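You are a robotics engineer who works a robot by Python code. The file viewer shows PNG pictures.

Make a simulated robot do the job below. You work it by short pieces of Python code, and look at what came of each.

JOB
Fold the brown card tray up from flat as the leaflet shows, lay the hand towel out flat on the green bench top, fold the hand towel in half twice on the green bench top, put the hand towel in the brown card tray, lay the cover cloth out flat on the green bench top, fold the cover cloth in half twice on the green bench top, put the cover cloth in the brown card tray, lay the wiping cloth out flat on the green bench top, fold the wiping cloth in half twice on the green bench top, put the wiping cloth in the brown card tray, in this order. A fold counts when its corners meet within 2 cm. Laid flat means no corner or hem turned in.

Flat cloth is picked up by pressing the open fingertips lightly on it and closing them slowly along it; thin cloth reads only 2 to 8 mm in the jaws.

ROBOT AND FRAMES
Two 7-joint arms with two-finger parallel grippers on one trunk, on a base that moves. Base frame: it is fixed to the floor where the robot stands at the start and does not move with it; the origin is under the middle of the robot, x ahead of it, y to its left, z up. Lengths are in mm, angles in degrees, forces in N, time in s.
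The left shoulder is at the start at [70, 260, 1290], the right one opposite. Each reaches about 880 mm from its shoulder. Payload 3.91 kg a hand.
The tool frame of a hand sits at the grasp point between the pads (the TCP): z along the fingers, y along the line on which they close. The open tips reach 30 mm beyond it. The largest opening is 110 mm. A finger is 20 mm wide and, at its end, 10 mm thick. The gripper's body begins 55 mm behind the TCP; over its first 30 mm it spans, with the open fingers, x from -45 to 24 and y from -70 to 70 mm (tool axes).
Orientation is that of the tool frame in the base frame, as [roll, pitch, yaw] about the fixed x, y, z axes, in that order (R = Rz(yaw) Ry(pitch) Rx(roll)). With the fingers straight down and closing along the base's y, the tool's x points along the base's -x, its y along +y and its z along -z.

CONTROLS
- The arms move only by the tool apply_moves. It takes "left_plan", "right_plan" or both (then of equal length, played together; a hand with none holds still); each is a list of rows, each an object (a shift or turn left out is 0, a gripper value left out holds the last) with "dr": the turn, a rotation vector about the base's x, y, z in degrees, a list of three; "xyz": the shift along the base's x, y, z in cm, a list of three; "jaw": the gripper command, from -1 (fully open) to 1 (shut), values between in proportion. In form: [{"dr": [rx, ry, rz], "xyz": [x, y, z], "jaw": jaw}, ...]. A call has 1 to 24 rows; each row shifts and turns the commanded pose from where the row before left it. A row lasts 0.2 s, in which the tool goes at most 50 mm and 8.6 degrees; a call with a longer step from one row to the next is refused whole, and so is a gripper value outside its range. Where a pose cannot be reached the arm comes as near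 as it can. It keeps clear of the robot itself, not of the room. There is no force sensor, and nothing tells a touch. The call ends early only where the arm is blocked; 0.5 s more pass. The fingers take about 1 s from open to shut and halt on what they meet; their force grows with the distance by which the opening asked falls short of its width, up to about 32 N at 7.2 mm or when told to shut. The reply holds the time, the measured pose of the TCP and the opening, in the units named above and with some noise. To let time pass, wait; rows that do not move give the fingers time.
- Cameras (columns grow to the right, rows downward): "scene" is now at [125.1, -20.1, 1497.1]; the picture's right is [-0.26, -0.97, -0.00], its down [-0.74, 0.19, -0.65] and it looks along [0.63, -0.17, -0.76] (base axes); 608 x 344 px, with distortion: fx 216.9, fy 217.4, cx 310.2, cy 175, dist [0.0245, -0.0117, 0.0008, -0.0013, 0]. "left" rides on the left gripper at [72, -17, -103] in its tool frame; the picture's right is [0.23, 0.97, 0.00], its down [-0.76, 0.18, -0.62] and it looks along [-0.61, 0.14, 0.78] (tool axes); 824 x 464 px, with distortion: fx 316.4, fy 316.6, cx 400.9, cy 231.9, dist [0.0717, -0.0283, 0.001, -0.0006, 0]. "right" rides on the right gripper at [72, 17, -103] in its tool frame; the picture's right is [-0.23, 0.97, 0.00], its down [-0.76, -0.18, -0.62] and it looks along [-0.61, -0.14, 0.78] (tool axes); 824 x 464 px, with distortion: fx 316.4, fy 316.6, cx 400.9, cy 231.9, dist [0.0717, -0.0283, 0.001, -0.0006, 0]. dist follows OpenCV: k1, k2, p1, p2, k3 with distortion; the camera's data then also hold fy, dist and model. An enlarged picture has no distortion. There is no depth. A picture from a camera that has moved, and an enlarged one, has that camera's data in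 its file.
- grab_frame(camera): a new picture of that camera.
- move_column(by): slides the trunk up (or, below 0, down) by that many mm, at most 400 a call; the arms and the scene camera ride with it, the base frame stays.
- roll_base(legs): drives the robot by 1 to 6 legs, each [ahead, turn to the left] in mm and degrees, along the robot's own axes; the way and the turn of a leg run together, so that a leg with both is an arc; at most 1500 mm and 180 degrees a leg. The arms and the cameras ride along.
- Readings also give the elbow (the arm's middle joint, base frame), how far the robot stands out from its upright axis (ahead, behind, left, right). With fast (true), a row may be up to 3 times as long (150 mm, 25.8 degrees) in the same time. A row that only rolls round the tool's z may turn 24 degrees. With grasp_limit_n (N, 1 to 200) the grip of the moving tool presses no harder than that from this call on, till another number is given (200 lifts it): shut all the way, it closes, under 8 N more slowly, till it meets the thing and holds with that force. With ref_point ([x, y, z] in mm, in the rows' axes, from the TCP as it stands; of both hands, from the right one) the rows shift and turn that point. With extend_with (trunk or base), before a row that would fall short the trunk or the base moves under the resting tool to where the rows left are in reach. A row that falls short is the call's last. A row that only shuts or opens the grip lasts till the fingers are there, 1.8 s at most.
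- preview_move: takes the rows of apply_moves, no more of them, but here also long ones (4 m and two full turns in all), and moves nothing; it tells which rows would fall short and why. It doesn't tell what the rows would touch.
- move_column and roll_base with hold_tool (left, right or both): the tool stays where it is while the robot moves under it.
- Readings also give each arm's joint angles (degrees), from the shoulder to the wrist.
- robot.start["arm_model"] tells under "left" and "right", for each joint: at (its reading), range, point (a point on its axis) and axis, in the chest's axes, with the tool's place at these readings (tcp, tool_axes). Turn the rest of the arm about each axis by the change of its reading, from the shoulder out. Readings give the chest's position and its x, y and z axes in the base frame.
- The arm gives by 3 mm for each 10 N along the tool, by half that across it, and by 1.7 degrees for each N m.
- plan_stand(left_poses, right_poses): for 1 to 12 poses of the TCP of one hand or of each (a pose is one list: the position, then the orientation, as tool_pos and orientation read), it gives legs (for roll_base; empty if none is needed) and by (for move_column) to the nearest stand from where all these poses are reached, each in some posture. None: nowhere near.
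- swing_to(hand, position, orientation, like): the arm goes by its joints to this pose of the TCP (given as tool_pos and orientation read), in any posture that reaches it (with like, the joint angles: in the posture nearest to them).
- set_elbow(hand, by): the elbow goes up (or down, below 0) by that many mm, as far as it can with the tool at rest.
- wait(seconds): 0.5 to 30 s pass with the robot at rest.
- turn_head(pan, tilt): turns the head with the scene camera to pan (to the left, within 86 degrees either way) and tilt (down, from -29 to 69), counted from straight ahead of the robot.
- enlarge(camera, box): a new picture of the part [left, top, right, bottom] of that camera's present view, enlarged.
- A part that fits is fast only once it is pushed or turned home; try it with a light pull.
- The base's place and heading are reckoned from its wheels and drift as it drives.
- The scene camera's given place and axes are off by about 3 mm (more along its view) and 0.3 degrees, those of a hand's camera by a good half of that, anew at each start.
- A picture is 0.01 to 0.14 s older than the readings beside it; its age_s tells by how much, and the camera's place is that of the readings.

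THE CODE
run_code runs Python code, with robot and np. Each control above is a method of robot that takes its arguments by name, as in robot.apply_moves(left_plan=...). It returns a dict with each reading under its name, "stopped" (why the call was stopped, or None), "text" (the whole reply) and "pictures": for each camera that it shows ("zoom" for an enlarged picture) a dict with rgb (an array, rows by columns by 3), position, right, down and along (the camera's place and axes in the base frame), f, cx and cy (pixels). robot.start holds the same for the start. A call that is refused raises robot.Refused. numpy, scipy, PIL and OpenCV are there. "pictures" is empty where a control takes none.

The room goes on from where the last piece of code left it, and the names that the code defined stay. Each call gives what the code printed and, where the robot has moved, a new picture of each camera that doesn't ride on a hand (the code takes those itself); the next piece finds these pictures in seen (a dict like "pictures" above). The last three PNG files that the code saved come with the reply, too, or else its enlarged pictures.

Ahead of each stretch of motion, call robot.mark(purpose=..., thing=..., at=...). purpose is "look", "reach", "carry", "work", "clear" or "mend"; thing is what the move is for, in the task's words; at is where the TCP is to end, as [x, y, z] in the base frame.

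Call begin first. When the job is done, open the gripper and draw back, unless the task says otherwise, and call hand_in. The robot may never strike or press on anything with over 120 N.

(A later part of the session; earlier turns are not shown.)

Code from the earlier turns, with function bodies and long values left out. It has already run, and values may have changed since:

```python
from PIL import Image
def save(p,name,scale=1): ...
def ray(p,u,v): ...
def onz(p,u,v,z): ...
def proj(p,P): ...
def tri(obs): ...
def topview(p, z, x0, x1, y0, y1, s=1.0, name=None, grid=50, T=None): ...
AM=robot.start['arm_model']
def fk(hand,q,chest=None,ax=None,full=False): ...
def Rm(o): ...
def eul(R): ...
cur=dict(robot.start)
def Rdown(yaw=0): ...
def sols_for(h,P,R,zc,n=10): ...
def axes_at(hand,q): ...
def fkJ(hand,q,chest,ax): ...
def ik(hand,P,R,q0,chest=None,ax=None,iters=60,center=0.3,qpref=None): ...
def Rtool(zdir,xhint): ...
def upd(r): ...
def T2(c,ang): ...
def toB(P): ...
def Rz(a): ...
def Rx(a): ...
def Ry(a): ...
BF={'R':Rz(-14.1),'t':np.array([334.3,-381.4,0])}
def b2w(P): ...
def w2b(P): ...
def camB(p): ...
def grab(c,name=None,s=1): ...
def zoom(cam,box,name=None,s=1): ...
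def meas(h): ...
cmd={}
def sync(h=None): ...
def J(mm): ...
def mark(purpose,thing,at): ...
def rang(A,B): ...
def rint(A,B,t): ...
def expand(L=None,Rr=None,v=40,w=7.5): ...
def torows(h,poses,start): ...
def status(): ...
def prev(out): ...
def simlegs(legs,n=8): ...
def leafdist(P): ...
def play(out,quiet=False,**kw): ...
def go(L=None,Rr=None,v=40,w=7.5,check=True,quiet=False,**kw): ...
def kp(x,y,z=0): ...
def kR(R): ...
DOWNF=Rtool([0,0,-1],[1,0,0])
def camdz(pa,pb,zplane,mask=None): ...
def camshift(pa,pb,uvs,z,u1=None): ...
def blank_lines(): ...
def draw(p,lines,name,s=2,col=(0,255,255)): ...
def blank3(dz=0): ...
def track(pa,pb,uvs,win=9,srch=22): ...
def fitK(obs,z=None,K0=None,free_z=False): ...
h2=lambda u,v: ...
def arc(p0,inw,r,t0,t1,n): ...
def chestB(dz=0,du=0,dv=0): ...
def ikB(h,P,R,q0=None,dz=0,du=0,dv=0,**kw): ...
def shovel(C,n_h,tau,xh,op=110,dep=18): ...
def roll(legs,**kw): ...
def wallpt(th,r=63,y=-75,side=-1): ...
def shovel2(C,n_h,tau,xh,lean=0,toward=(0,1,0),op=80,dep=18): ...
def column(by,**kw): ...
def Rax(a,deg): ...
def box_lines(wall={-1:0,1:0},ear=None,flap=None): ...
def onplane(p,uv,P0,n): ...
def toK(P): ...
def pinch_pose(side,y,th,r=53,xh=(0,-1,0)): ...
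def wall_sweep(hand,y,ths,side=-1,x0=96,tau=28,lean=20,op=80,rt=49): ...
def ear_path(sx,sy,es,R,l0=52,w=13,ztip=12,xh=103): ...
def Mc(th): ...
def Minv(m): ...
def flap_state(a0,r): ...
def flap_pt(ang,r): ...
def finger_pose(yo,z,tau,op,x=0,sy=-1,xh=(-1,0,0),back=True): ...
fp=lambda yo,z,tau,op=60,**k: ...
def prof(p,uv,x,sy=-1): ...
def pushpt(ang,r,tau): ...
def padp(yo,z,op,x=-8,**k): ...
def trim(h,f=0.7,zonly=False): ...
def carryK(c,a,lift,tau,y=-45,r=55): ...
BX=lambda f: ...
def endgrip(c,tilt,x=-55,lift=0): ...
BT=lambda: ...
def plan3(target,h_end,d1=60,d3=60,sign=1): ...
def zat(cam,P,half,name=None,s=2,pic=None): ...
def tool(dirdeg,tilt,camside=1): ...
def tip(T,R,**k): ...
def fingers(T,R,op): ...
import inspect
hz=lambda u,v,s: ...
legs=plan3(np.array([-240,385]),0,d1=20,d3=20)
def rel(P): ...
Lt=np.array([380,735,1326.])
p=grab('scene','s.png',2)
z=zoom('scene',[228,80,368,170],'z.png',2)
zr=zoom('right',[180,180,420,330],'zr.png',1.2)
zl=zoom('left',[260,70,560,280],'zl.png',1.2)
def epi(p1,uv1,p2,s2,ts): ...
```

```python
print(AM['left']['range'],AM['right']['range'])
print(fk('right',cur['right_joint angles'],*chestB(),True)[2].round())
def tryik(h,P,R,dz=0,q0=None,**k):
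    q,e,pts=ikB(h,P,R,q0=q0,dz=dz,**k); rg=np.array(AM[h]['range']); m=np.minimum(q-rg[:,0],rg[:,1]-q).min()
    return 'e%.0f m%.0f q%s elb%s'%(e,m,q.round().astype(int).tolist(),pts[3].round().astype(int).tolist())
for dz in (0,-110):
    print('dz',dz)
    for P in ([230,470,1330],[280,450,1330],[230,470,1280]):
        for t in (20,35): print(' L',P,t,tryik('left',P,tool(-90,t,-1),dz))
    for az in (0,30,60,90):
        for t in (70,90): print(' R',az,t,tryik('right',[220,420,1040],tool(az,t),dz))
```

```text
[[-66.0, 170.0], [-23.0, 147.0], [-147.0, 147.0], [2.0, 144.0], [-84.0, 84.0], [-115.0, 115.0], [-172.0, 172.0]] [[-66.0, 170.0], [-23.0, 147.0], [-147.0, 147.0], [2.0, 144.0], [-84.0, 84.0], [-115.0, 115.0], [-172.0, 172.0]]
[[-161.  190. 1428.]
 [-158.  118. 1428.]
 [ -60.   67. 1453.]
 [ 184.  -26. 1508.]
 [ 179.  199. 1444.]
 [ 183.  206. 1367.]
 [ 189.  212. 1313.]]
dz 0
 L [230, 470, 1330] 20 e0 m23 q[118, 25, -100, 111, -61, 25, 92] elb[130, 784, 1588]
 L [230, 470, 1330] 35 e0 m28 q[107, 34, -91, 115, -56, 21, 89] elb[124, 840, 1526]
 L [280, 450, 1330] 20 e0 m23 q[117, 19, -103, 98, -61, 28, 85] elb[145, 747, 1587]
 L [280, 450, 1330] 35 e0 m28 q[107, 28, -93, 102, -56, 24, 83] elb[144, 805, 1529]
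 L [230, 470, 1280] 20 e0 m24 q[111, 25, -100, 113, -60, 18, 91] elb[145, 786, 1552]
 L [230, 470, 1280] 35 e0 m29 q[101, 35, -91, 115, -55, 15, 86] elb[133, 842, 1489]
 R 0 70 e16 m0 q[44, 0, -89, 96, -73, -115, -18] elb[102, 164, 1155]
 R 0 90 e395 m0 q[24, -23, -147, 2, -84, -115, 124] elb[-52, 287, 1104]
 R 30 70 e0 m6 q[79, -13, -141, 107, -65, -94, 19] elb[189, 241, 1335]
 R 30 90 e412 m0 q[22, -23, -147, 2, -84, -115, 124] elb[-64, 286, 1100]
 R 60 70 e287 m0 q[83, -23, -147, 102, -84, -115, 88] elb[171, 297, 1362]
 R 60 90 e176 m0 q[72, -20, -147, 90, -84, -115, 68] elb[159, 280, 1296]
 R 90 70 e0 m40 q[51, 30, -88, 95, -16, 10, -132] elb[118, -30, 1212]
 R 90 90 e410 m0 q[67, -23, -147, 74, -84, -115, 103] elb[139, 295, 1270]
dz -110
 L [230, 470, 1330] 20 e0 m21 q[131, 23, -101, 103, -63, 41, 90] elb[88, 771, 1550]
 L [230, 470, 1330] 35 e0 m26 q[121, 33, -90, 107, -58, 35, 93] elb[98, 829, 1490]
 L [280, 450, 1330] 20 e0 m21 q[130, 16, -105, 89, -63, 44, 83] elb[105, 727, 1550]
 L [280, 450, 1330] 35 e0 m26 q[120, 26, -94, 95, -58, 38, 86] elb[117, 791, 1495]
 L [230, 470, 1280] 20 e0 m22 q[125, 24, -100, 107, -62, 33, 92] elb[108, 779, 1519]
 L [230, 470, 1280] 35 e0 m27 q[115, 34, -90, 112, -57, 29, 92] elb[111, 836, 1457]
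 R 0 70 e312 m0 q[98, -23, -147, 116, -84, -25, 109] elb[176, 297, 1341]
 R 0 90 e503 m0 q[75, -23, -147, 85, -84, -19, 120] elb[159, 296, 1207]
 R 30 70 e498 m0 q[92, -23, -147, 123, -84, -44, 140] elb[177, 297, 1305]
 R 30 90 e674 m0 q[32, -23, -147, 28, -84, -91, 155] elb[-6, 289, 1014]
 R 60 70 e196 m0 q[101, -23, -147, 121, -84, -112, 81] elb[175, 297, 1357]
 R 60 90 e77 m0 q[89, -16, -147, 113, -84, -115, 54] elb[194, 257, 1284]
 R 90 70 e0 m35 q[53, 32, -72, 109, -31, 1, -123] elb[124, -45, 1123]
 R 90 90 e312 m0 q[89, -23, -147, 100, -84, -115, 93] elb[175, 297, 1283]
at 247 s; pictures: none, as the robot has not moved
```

```python
def pathik(h,wps,dz=0,du=0,dv=0,q0=None,start=None,verbose=True):
    q=np.array(cur[h+'_joint angles'] if q0 is None else q0,float); P0,R0=start or cmd[h]; P0=P0+(np.array([du,dv,dz]) if start is None else 0)
    rg=np.array(AM[h]['range']); out=[]
    for P,R in wps:
        P=np.array(P,float); N=max(1,int(np.linalg.norm(P-P0)/50),int(rang(R0,R)/12)); em=0; mm=99
        for k in range(1,N+1):
            q,e,pts=ikB(h,P0+(P-P0)*k/N,rint(R0,R,k/N),q0=q,dz=dz,du=du,dv=dv,iters=14); em=max(em,e); mm=min(mm,np.minimum(q-rg[:,0],rg[:,1]-q).min())
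        P0,R0=P,R; out.append('e%.0f m%.0f q%s elb%s'%(em,mm,q.round().astype(int).tolist(),pts[3].round().astype(int).tolist()))
    return out
for dz in (0,-110):
    for P in ([220,420,1040],[270,330,1040]):
        for az in (20,45,70,90):
            print(dz,P,az,pathik('right',[(P,tool(az,80,-1))],dz)[-1])
for yaw in (135,160,180):
    print(yaw,pathik('left',[([280,440,1330],Rz(90)@DOWNF),([250,420,1330],Rz(yaw)@DOWNF)],0)[-1])
```

```text
0 [220, 420, 1040] 20 e0 m11 q[13, 8, -79, 101, 61, -26, 2] elb[-63, 98, 1060]
0 [220, 420, 1040] 45 e0 m14 q[23, 24, -80, 106, 30, -22, 25] elb[-7, 1, 1099]
0 [220, 420, 1040] 70 e0 m16 q[36, 31, -83, 101, 4, -2, 41] elb[53, -38, 1153]
0 [220, 420, 1040] 90 e0 m18 q[45, 29, -84, 90, -12, 20, 43] elb[95, -28, 1185]
0 [270, 330, 1040] 20 e0 m13 q[17, 22, -75, 105, 52, -28, 15] elb[-36, 10, 1084]
0 [270, 330, 1040] 45 e0 m15 q[29, 36, -79, 105, 24, -15, 38] elb[12, -72, 1146]
0 [270, 330, 1040] 70 e0 m17 q[40, 40, -82, 96, 2, 11, 47] elb[55, -90, 1192]
0 [270, 330, 1040] 90 e0 m19 q[48, 36, -83, 83, -14, 34, 43] elb[95, -69, 1215]
-110 [220, 420, 1040] 20 e0 m5 q[72, 4, -113, 120, -49, -110, 153] elb[198, 138, 1187]
-110 [220, 420, 1040] 45 e0 m11 q[26, 24, -73, 123, 25, -41, 22] elb[14, 0, 1000]
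-110 [220, 420, 1040] 70 e0 m15 q[45, 34, -81, 117, -1, -16, 51] elb[88, -59, 1089]
-110 [220, 420, 1040] 90 e0 m17 q[54, 34, -82, 106, -14, 10, 55] elb[120, -55, 1125]
-110 [270, 330, 1040] 20 e0 m9 q[12, 16, -57, 124, 46, -42, -5] elb[-61, 46, 958]
-110 [270, 330, 1040] 45 e0 m13 q[37, 40, -77, 122, 18, -31, 42] elb[41, -95, 1074]
-110 [270, 330, 1040] 70 e0 m16 q[50, 46, -81, 112, -2, 0, 56] elb[75, -121, 1136]
-110 [270, 330, 1040] 90 e0 m18 q[57, 43, -81, 100, -16, 26, 55] elb[105, -104, 1157]
135 e0 m14 q[125, 2, -109, 94, -70, 33, 135] elb[136, 637, 1635]
160 e0 m12 q[124, 2, -107, 94, -72, 32, 159] elb[140, 639, 1630]
180 e21 m0 q[118, 3, -99, 92, -81, 28, 172] elb[154, 644, 1604]
at 247 s; pictures: none, as the robot has not moved
```

```python
mark('reach','hand towel',[130,230,1070])
go(L=[dict(p=[290,450,1345],R=Rz(60)@tool(0,20)),dict(p=[250,440,1345],R=Rz(130)@DOWNF)],
   Rr=[dict(p=[160,200,1120],R=tool(70,45,-1),j=J(60)),dict(p=[120,230,1060],R=tool(55,82,-1))],w=8)
p=grab('scene','s.png',2)
pl=grab('left','l.png',1)
pr=grab('right','r.png',1.4)
```

```text
left at [ 249.5  440.9 1343.6] err [-0.5  0.9 -1.4] ang 0.4 open 3.0 q [127, 4, -110, 96, -69, 36, 128] elb [ 125.  655. 1650.]
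right at [ 120.8  230.  1058.4] err [ 0.8 -0.  -1.6] ang 0.1 open 59.8 q [30, 58, -105, 124, 39, 1, 32] elb [ -37. -180. 1228.]
at 253 s; pictures: scene, s.png, l.png, r.png
```

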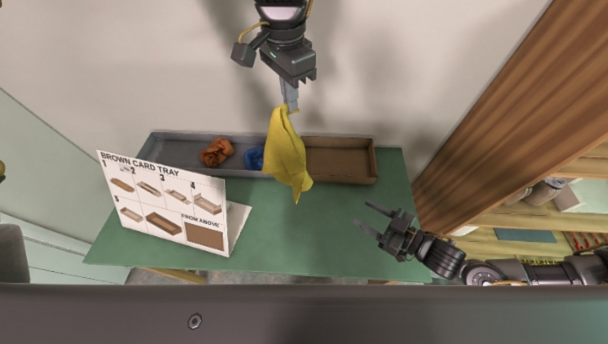

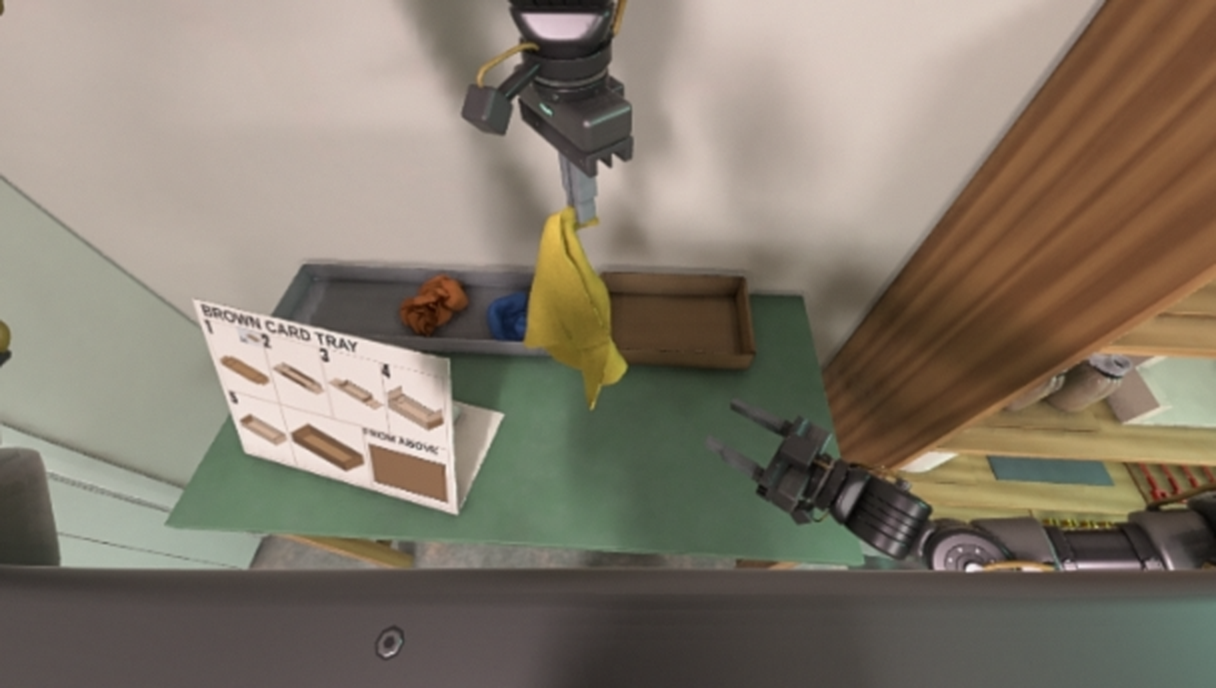

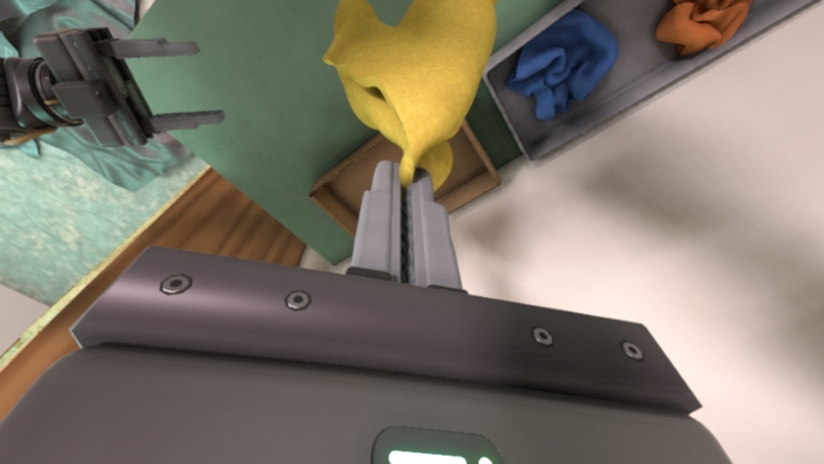

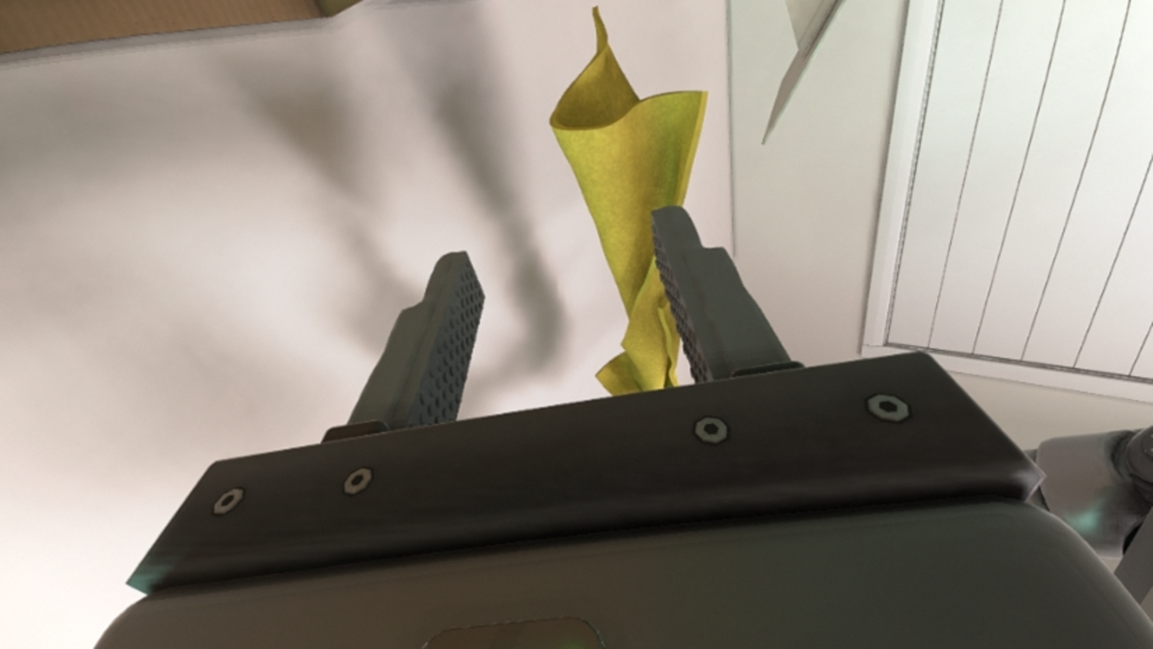

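```python
z=zoom('scene',[190,95,390,210],'z.png',2)
zr=zoom('right',[230,0,730,290],None)
def saverot(p,name,s):
    im=Image.fromarray(p['rgb'][::-1,::-1]); im.resize((int(im.width*s),int(im.height*s)),Image.LANCZOS).save(name)
save(zr,'zr.png',1.4)
zl=zoom('left',[220,0,600,215],'zl.png',1.4)
```

```text
at 257 s; pictures: z.png, zr.png, zl.png
```

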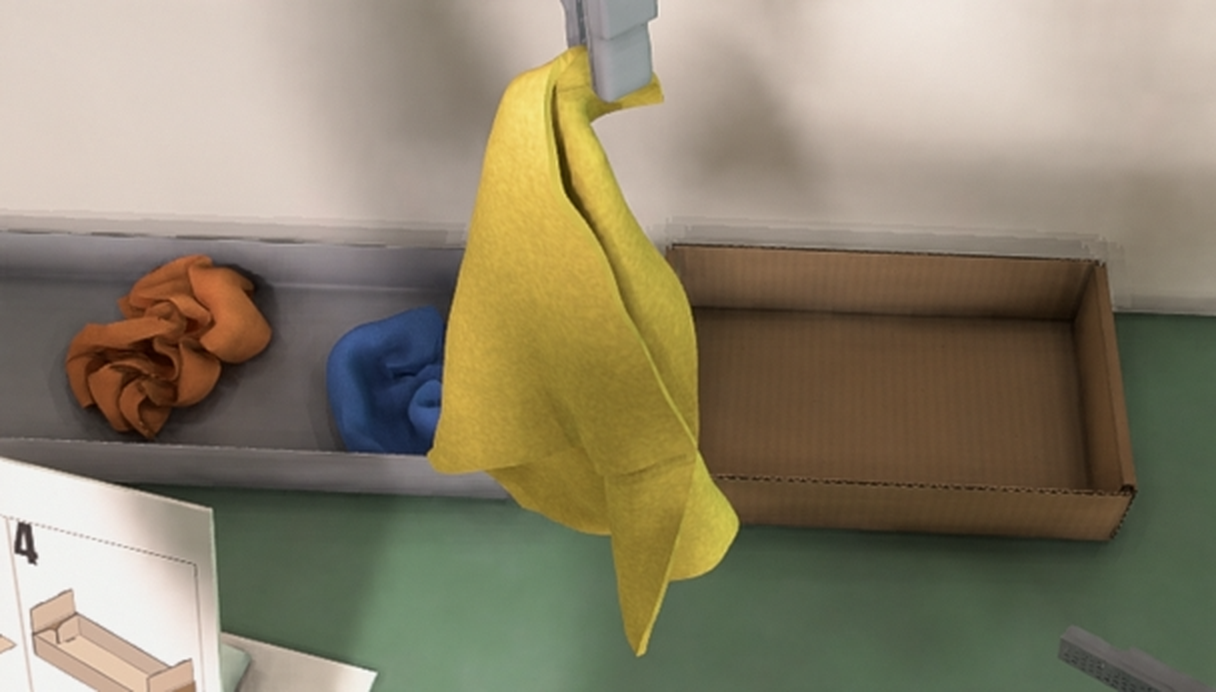

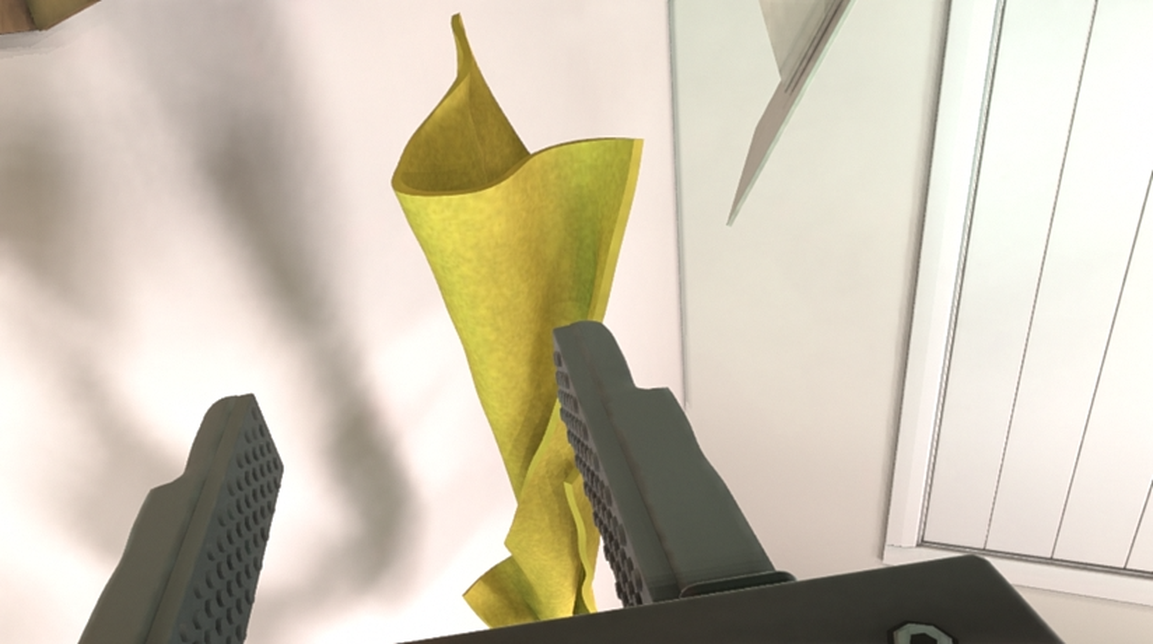

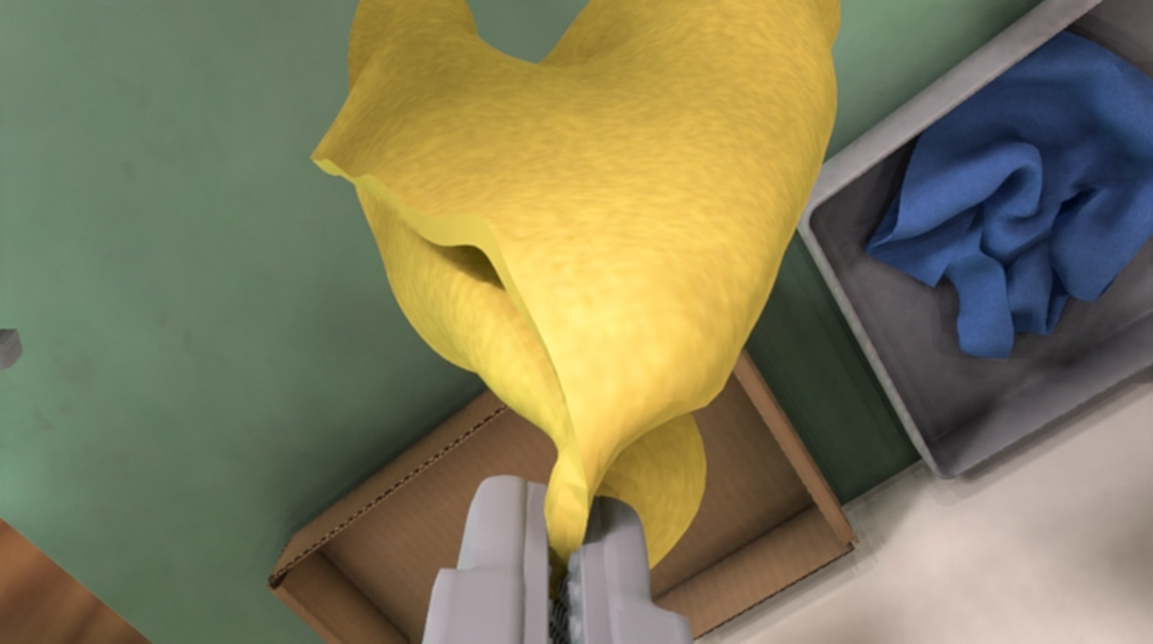

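```python
print('A',tri([(z,*hz(697,452,2)),(zl,*hz(313,157,1.4))]),tri([(z,*hz(697,452,2)),(zr,*hz(568,483,1.4))]))
for a in [(457,14),(640,139),(393,185)]:
    for b in [(641,655),(738,525),(672,580),(610,535),(520,505),(430,460)]:
        X,r=tri([(z,*hz(*b,2)),(zr,*hz(*a,1.4))])
        if r[0]<8: print(a,b,X.round(),r)
print('flap',tri([(z,*hz(662,98,2)),(zr,*hz(464,594,1.4))]))
print(zr['position'])
```

```text
A (array([ 190.1,  409. , 1169. ]), [1.0, 1.0]) (array([ 189.2,  408.6, 1170. ]), [0.8, 0.8])
(457, 14) (672, 580) [226. 430. 981.] [5.1, 5.1]
(457, 14) (610, 535) [253. 469. 979.] [7.1, 7.1]
(457, 14) (520, 505) [281. 522. 973.] [1.4, 1.4]
(457, 14) (430, 460) [316. 581. 967.] [0.8, 0.8]
(640, 139) (641, 655) [ 158.  437. 1035.] [1.7, 1.7]
(393, 185) (738, 525) [ 239.  392. 1030.] [0.5, 0.5]
flap (array([ 283.7,  426.7, 1275.5]), [1.9, 1.9])
[  41.9  149.3 1001.1]
at 257 s; pictures: none, as the robot has not moved
```

```python
def curve3(p1,pts1,s1,p2,poly2,s2,tr=(80,1200)):
    """for each pixel in pts1 find where its ray crosses polyline poly2 in p2"""
    poly=np.array([hz(*x,s2) for x in poly2]); dense=np.concatenate([np.linspace(a,b,40) for a,b in zip(poly[:-1],poly[1:])]); out=[]
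    for a in pts1:
        o,d=ray(p1,*hz(*a,s1)); ts=np.arange(tr[0],tr[1],.5); Ps=o+np.outer(ts,d); ok=(Ps-p2['position'])@p2['along']>20
        Ps=Ps[ok]; uv=proj(p2,Ps); D=np.linalg.norm(uv[:,None]-dense[None],axis=2).min(1); i=D.argmin(); out.append(Ps[i]); print(a,Ps[i].round(1),'%.1f'%D[i])
    return np.array(out)
z=zoom('scene',[265,160,345,205],'z.png',2)
zr=zoom('right',[390,20,590,135],'zr.png',1.4)
```

```text
at 257 s; pictures: z.png, zr.png
```

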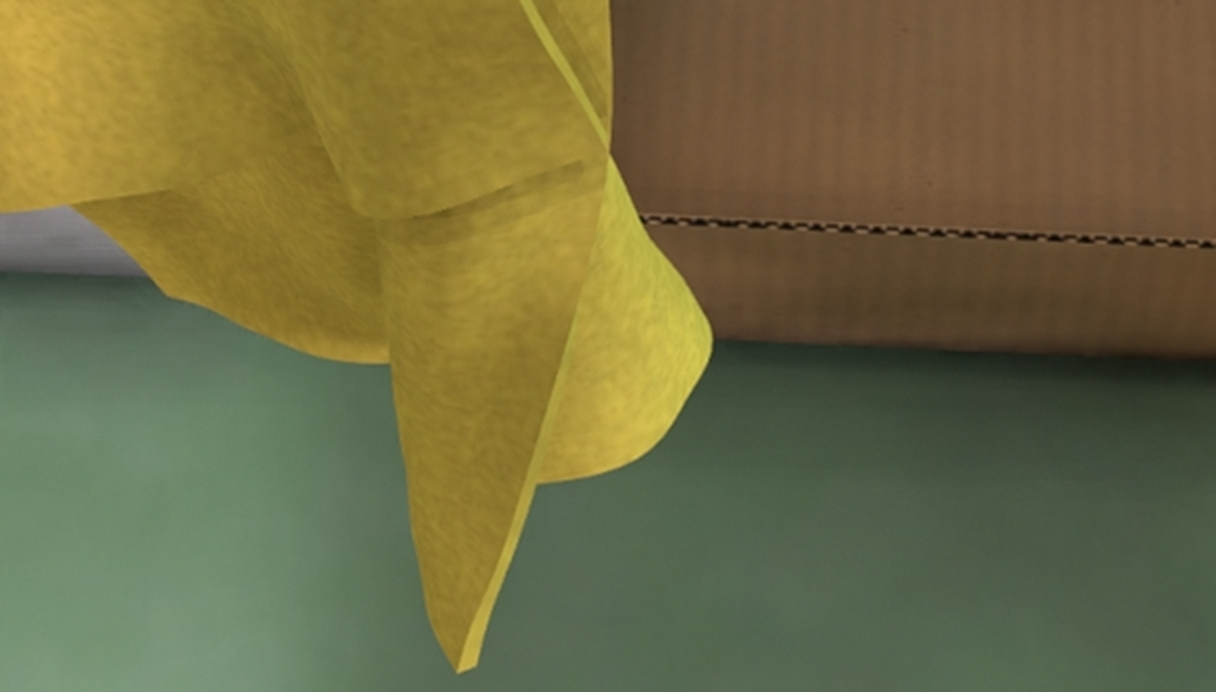

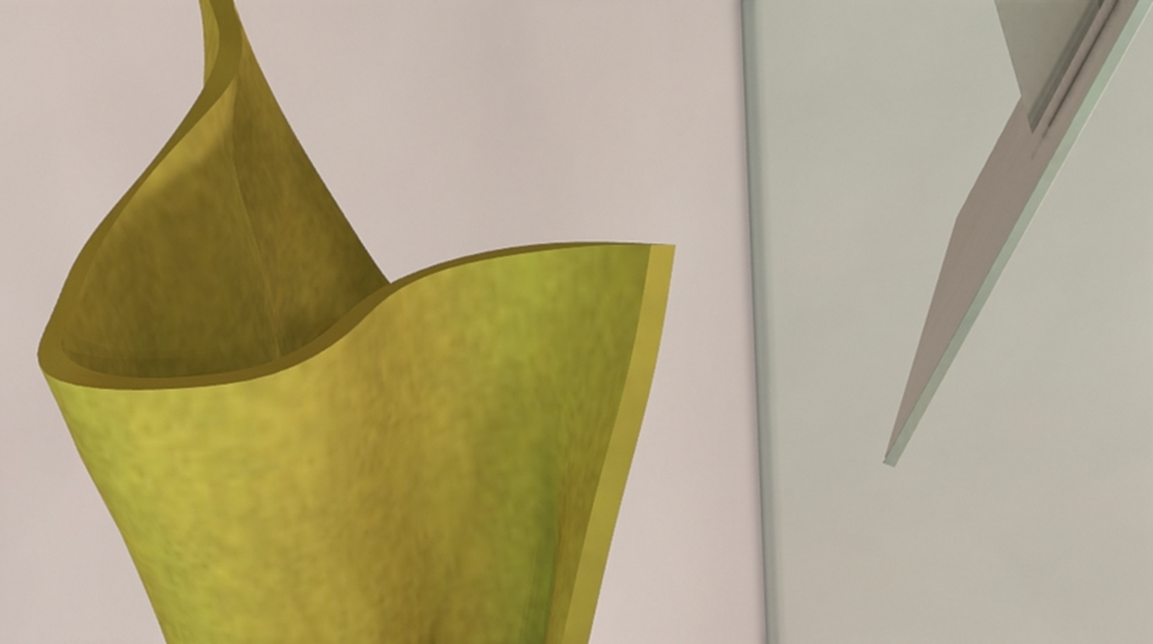

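```python
print(tri([(z,*hz(467,669,2)),(zr,*hz(663,245,1.4))]))
bot=curve3(zr,[(600,242),(540,246),(470,258),(400,280)],1.4,z,[(458,672),(428,610),(412,520),(396,400),(385,300)],2)
up=curve3(zr,[(648,330),(625,440),(602,540),(580,635)],1.4,z,[(467,669),(500,570),(540,455),(575,320),(605,170)],2)
```

```text
(array([ 158.1,  437.6, 1034.8]), [1.7, 1.7])
(600, 242) [ 168.5  443.7 1032.9] 0.4
(540, 246) [ 180.1  447.9 1032.4] 0.3
(470, 258) [ 193.9  451.2 1032.6] 0.5
(400, 280) [ 208.6  454.1 1034.3] 0.5
(648, 330) [ 158.6  435.3 1045. ] 0.6
(625, 440) [ 161.9  431.9 1059.5] 0.7
(602, 540) [ 165.3  428.3 1073.3] 0.3
(580, 635) [ 168.6  424.6 1087. ] 0.1
at 257 s; pictures: none, as the robot has not moved
```

```python
Rg=tool(28,90,-1); d=Rg[:,2]; T=np.array([155,433.5,1046.])
mark('reach','hand towel',T)
go(Rr=[dict(p=T-d*65+[0,-10,0],R=Rg,j=J(45)),dict(p=T,v=25)])
pr=grab('right','r.png',1.4)
z=zoom('scene',[245,140,385,220],'z.png',2)
```

```text
left at [ 249.6  442.1 1344.5] err [-0.4  2.1 -0.5] ang 0.3 open 3.0 q [127, 4, -110, 96, -69, 35, 129] elb [ 127.  656. 1648.]
right at [ 155.7  434.7 1045.3] err [ 0.7  1.2 -0.7] ang 0.1 open 44.9 q [13, 12, -91, 102, 65, -12, 6] elb [ -71.   76. 1063.]
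at 259 s; pictures: scene, r.png, z.png
```

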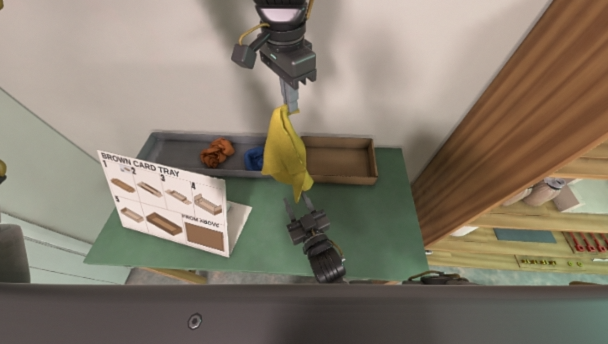

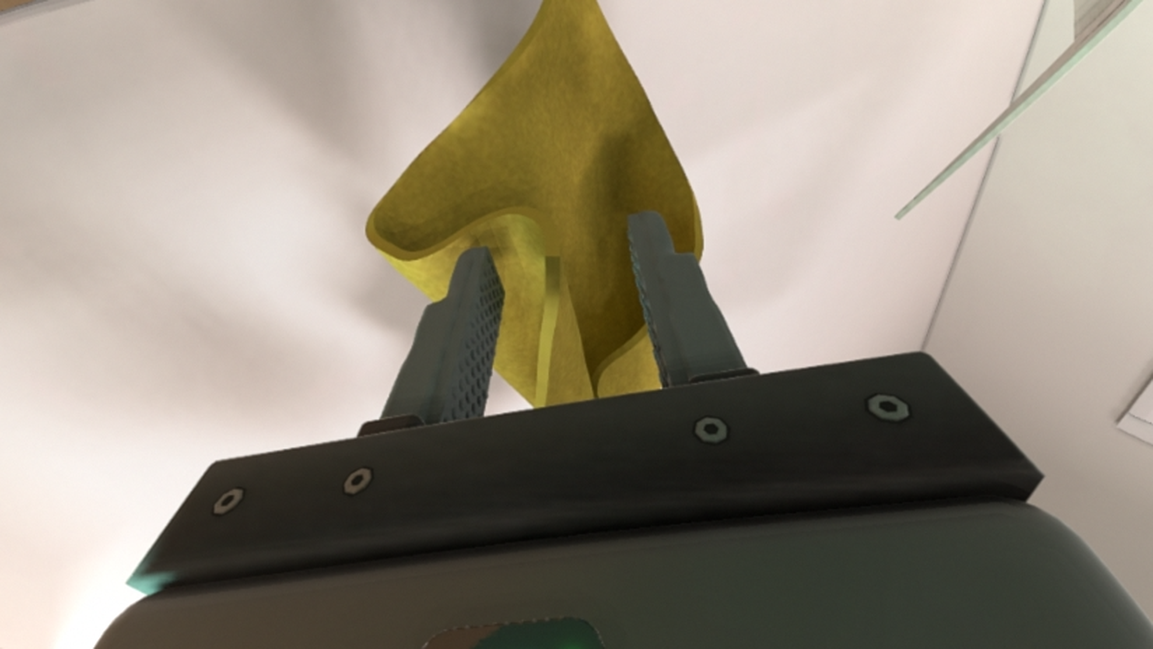

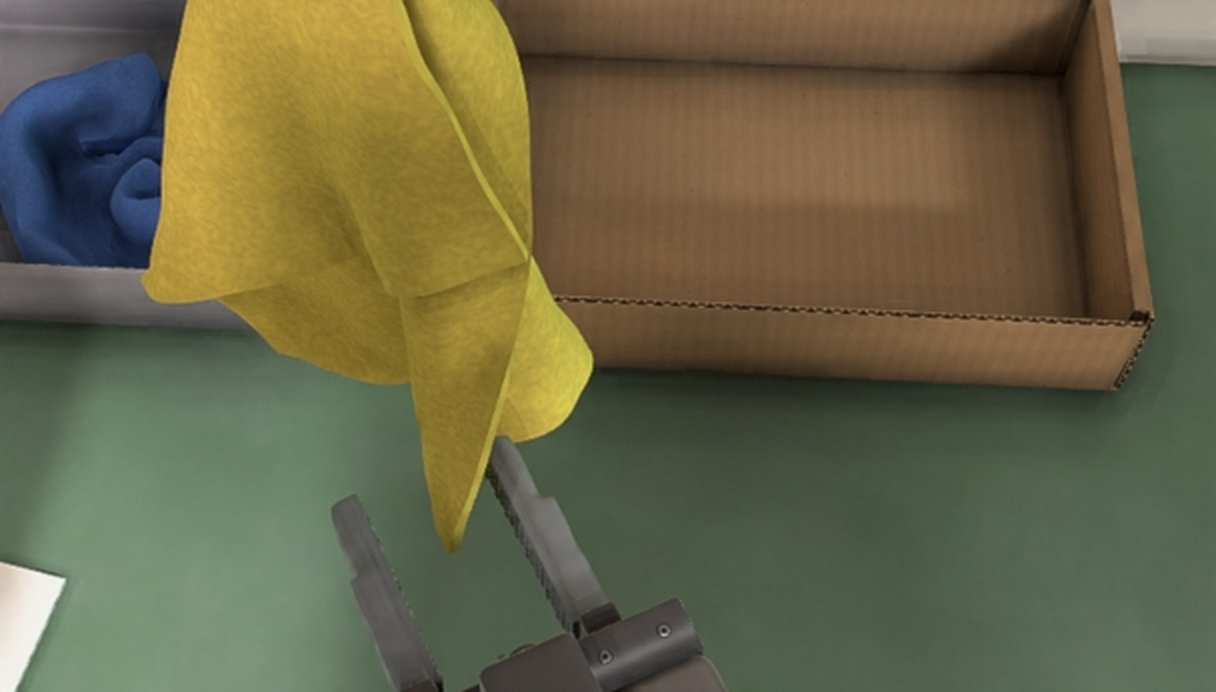

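```python
go(Rr=[dict(j=1)],check=False)
mark('work','hand towel',[270,165,1240])
Lw=[dict(p=[255,455,1335],R=Rz(110)@DOWNF),dict(p=[270,465,1250],R=tool(-90,25,-1))]
Rw=[dict(p=[215,275,1120],R=tool(65,55,-1)),dict(p=[270,160,1245],R=tool(90,12,-1))]
print(cur['right_opening'])
if cur['right_opening']>1.5:
    go(L=Lw,Rr=Rw,v=30,w=7)
p=grab('scene','s.png',2)
z=zoom('scene',[220,70,460,206],'z.png',2)
```

```text
left at [ 249.3  441.7 1344.8] err [-0.7  1.7 -0.2] ang 0.4 open 3.0 q [127, 4, -111, 96, -69, 35, 129] elb [ 127.  656. 1648.]
right at [ 154.6  433.5 1045.1] err [-0.4  0.  -0.9] ang 0.2 open 2.9 q [13, 12, -91, 102, 65, -12, 6] elb [ -71.   76. 1063.]
2.9
left at [ 269.2  465.7 1251.3] err [-0.8  0.7  1.3] ang 0.5 open 3.0 q [113, 24, -114, 106, -44, 20, 86] elb [ 148.  780. 1554.]
right at [ 271.   161.8 1245.6] err [1.  1.8 0.6] ang 0.3 open 2.9 q [111, 41, -107, 112, -70, 17, 75] elb [ 140.  -94. 1531.]
at 265 s; pictures: scene, s.png, z.png
```

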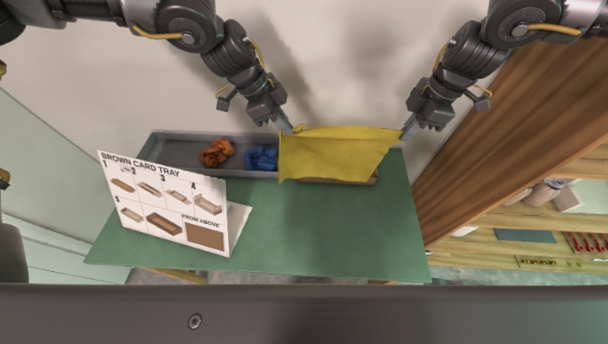

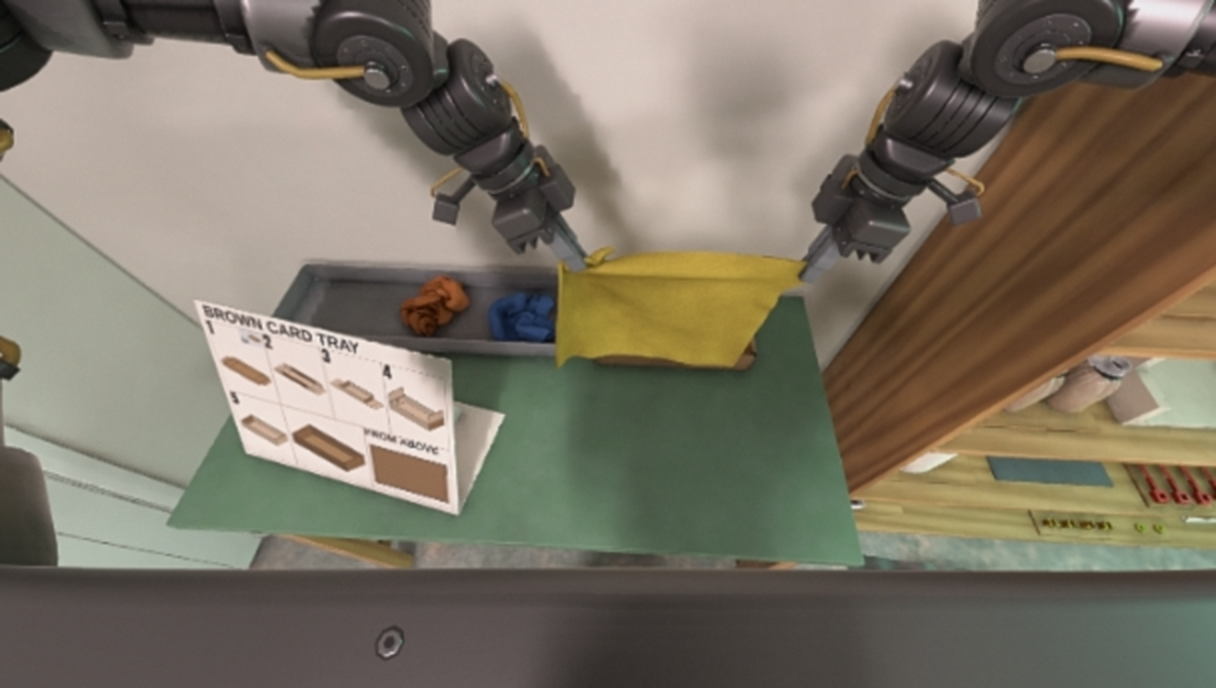

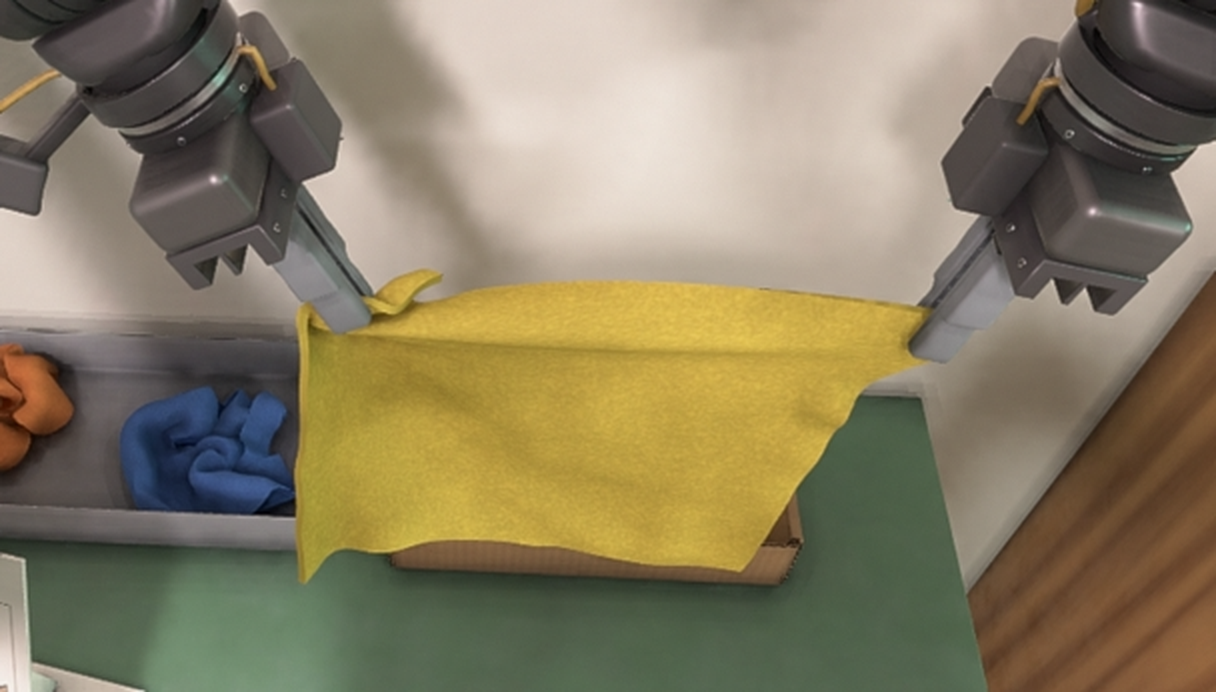

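```python
z1=zoom('scene',[268,112,338,152],'z1.png',2)
pl=grab('left','l.png',1.4)
pr=grab('right','r.png',1.4)
for px in [(305,583),(742,570),(440,275),(300,308)]:
    print(px,[np.round(onplane(z,hz(*px,2),[uu,0,0],[1,0,0])) for uu in (240,270,300)])
```

```text
(305, 583) [array([ 240.,  497., 1008.]), array([270., 507., 956.]), array([300., 516., 904.])]
(742, 570) [array([ 240.,  223., 1044.]), array([270., 210., 996.]), array([300., 196., 947.])]
(440, 275) [array([ 240.,  406., 1281.]), array([ 270.,  408., 1253.]), array([ 300.,  410., 1224.])]
(300, 308) [array([ 240.,  470., 1258.]), array([ 270.,  478., 1227.]), array([ 300.,  485., 1197.])]
at 265 s; pictures: z1.png, l.png, r.png
```

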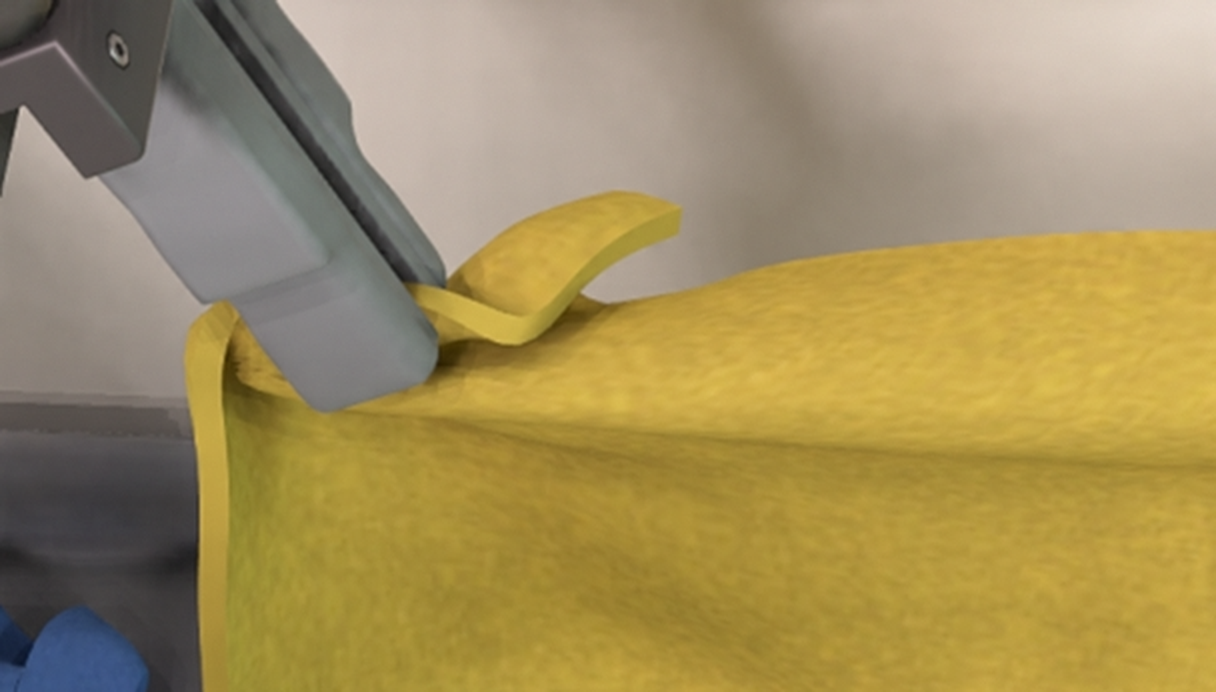

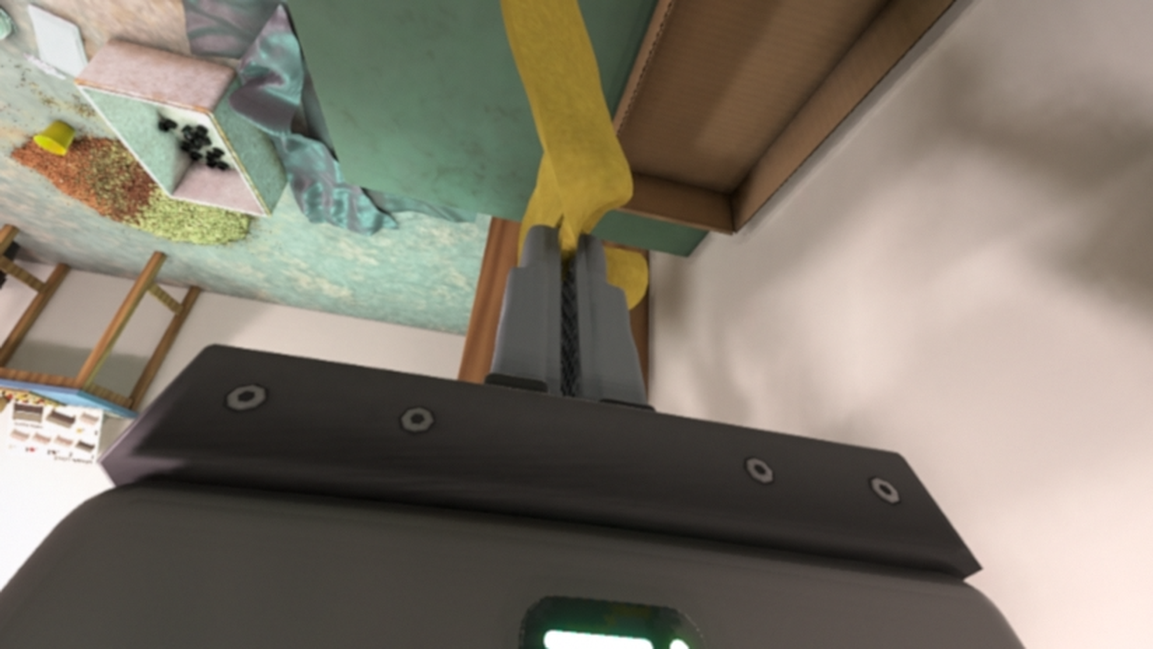

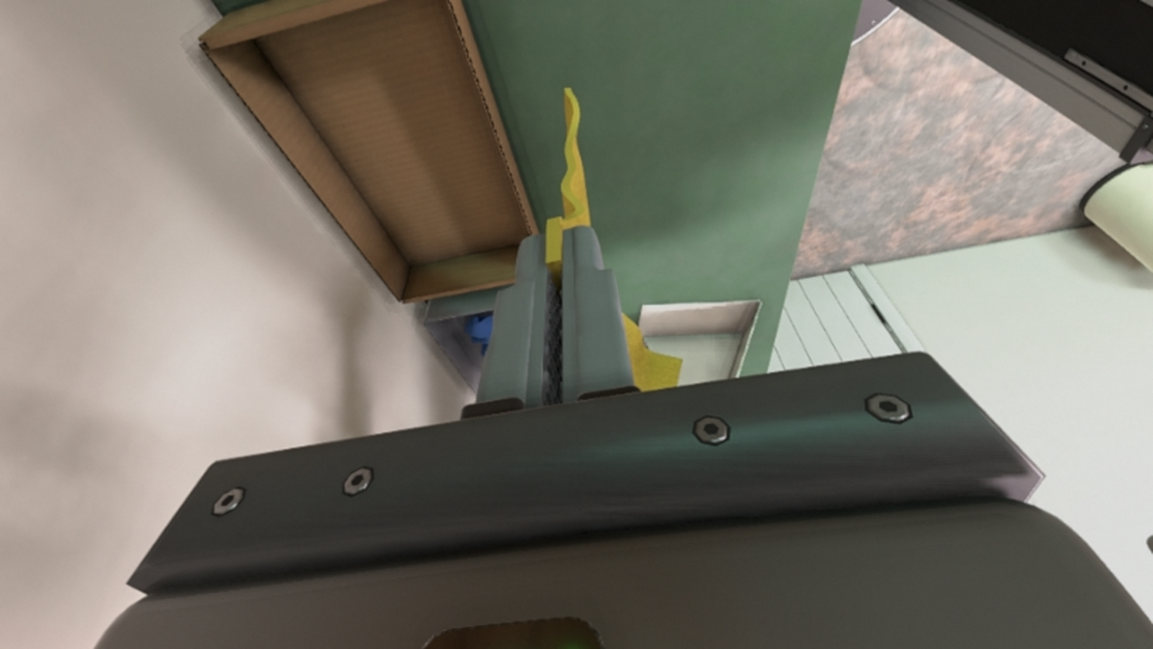

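```python
print('C',tri([(z,*hz(742,570,2)),(pr,*hz(568,89,1.4))]))
print('A',tri([(z,*hz(305,583,2)),(pr,*hz(683,359,1.4))]))
def side(az,tilt,cam):
    """fingers tilt toward az; closing line in that vertical plane; cam=+1: camera to the left of az, -1: right"""
    a=np.radians(az); t=np.radians(tilt); d=np.array([np.cos(a),np.sin(a),0]); zz=d*np.sin(t)+[0,0,-np.cos(t)]
    x=cam*np.array([-d[1],d[0],0]); return np.c_[x,np.cross(zz,x),zz]
RL=side(-90,42,1); RR=side(30,42,-1)
Lp=[tip([325,450,1130],Ry(25)@side(-90,50,1)),tip([290,450,1080],Ry(25)@side(-90,50,1)),tip([130,450,900],RL),tip([85,450,860],RL)]
Rp=[tip([320,170,1155],side(40,25,-1)),tip([285,170,1105],side(40,25,-1)),tip([110,170,920],RR),tip([55,170,860],RR)]
for h,W_ in(('left',Lp),('right',Rp)):
    for s in pathik(h,[(w['p'],w['R']) for w in W_]): print(h,s)
print(prev(expand(Lp,Rp)))
print(Ry(25)@side(-90,50,1))
```

```text
C (array([266.9, 210. , 999.2]), [1.2, 1.2])
A (array([ 205.2,  485.3, 1061.5]), [3.4, 3.4])
left e0 m37 q[86, 23, -106, 69, -40, 49, -18] elb[173, 777, 1393]
left e0 m43 q[79, 26, -103, 75, -41, 42, -21] elb[160, 793, 1355]
left e0 m42 q[50, 36, -97, 102, -29, -9, -48] elb[55, 850, 1215]
left e0 m43 q[41, 36, -96, 101, -26, -12, -55] elb[20, 850, 1182]
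right e0 m18 q[100, 47, -106, 116, -58, -11, 29] elb[132, -121, 1468]
right e0 m23 q[91, 49, -104, 121, -56, -19, 29] elb[127, -131, 1427]
right e0 m13 q[13, 56, -87, 126, 30, -45, -53] elb[-87, -174, 1201]
right e0 m27 q[3, 52, -87, 117, 39, -35, -60] elb[-131, -155, 1171]
every row is in reach
[[ 0.9  0.3 -0.3]
 [ 0.  -0.6 -0.8]
 [-0.4  0.7 -0.6]]
at 265 s; pictures: scene
```

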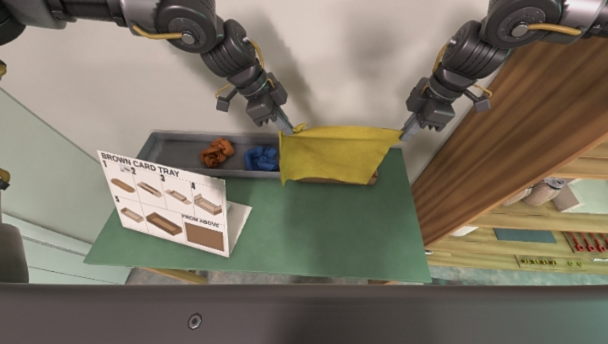

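```python
def armclear(pts,P,R):
    segs=[(pts[1],pts[3],60),(pts[3],pts[4],50),(pts[4],P-R[:,2]*85,48)]
    dl=ds=1e9
    for a,b,r in segs:
        X=np.linspace(a,b,10); dl=min(dl,leafdist(X).min()-r); ds=min(ds,np.hypot(np.maximum(204-X[:,0],0),np.maximum(X[:,1]+184,0)).min()-r)
    Hn=np.array([[x,y,-55] for x in(-45,24) for y in(-70,70)]+[[x,y,-85] for x in(-45,24) for y in(-70,70)]+[[95,0,-95],[90,25,-110],[90,-25,-110],[0,0,30]])@R.T+P
    return min(dl,leafdist(Hn).min()),ds,Hn[:-1,2].min()
def check(Lp=None,Rp=None,dz=0,v=40,w=7.5):
    out=expand(Lp,Rp,v,w); res={}
    for h,rows in out.items():
        q=np.array(cur[h+'_joint angles'],float); rg=np.array(AM[h]['range']); o=[]; arm=[]
        for P,R,j in rows:
            q,e,pts=ikB(h,P,R,q0=q,dz=dz,iters=12); o.append([e,np.minimum(q-rg[:,0],rg[:,1]-q).min(),*armclear(pts,P,R)]); arm.append((pts,P,R))
        o=np.array(o); res[h]=arm
        print(h,'rows',len(rows),'err %.0f margin %.0f leaf %.0f shelf %.0f bodyz %.0f'%(o[:,0].max(),o[:,1].min(),o[:,2].min(),o[:,3].min(),o[:,4].min()),'q',q.round().astype(int).tolist(),'elb',pts[3].round())
    if dz==0: print(prev(out)[:400])
RL=side(-80,30,1); RR=side(30,42,-1)
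Lp=[tip([290,398,1110],RL),tip([265,398,1060],RL),tip([130,398,900],RL),tip([90,398,860],RL)]
Rp=[tip([290,120,1130],side(45,28,-1)),tip([265,120,1080],side(45,28,-1)),tip([110,120,920],RR),tip([60,120,860],RR)]
check(Lp,Rp)
```

```text
left rows 21 err 0 margin 34 leaf 30 shelf 591 bodyz 899 q [43, 25, -97, 103, -34, -35, -35] elb [  55.  784. 1166.]
right rows 21 err 0 margin 15 leaf 469 shelf 40 bodyz 876 q [6, 59, -90, 115, 37, -30, -52] elb [-121. -184. 1207.]
every row is in reach
at 265 s; pictures: scene
```

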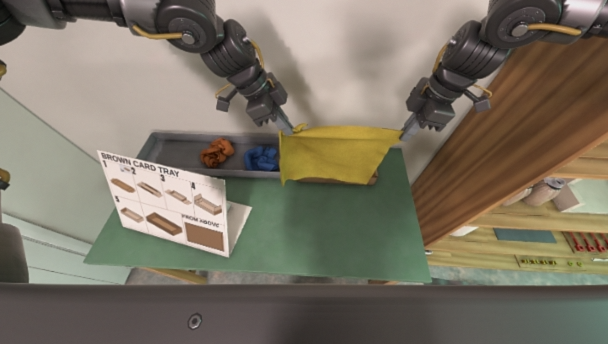

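```python
mark('work','hand towel',[285,114,1160])
go(L=[tip([285,392,1115],RL)],Rr=[tip([285,114,1135],side(45,28,-1))],v=30,w=7)
z=zoom('scene',[230,100,450,225],'z.png',2)
pl=grab('left','l.png',1.2)
pr=grab('right','r.png',1.2)
```

```text
left at [ 281.6  408.6 1142.8] err [-0.8  1.9  1.8] ang 0.4 open 3.0 q [104, 14, -127, 102, -25, 4, 6] elb [ 185.  722. 1504.]
right at [ 276.2  105.5 1159.2] err [ 1.2  1.4 -2.3] ang 0.5 open 2.9 q [100, 59, -112, 122, -49, -11, 16] elb [  75. -180. 1454.]
at 269 s; pictures: scene, z.png, l.png, r.png
```

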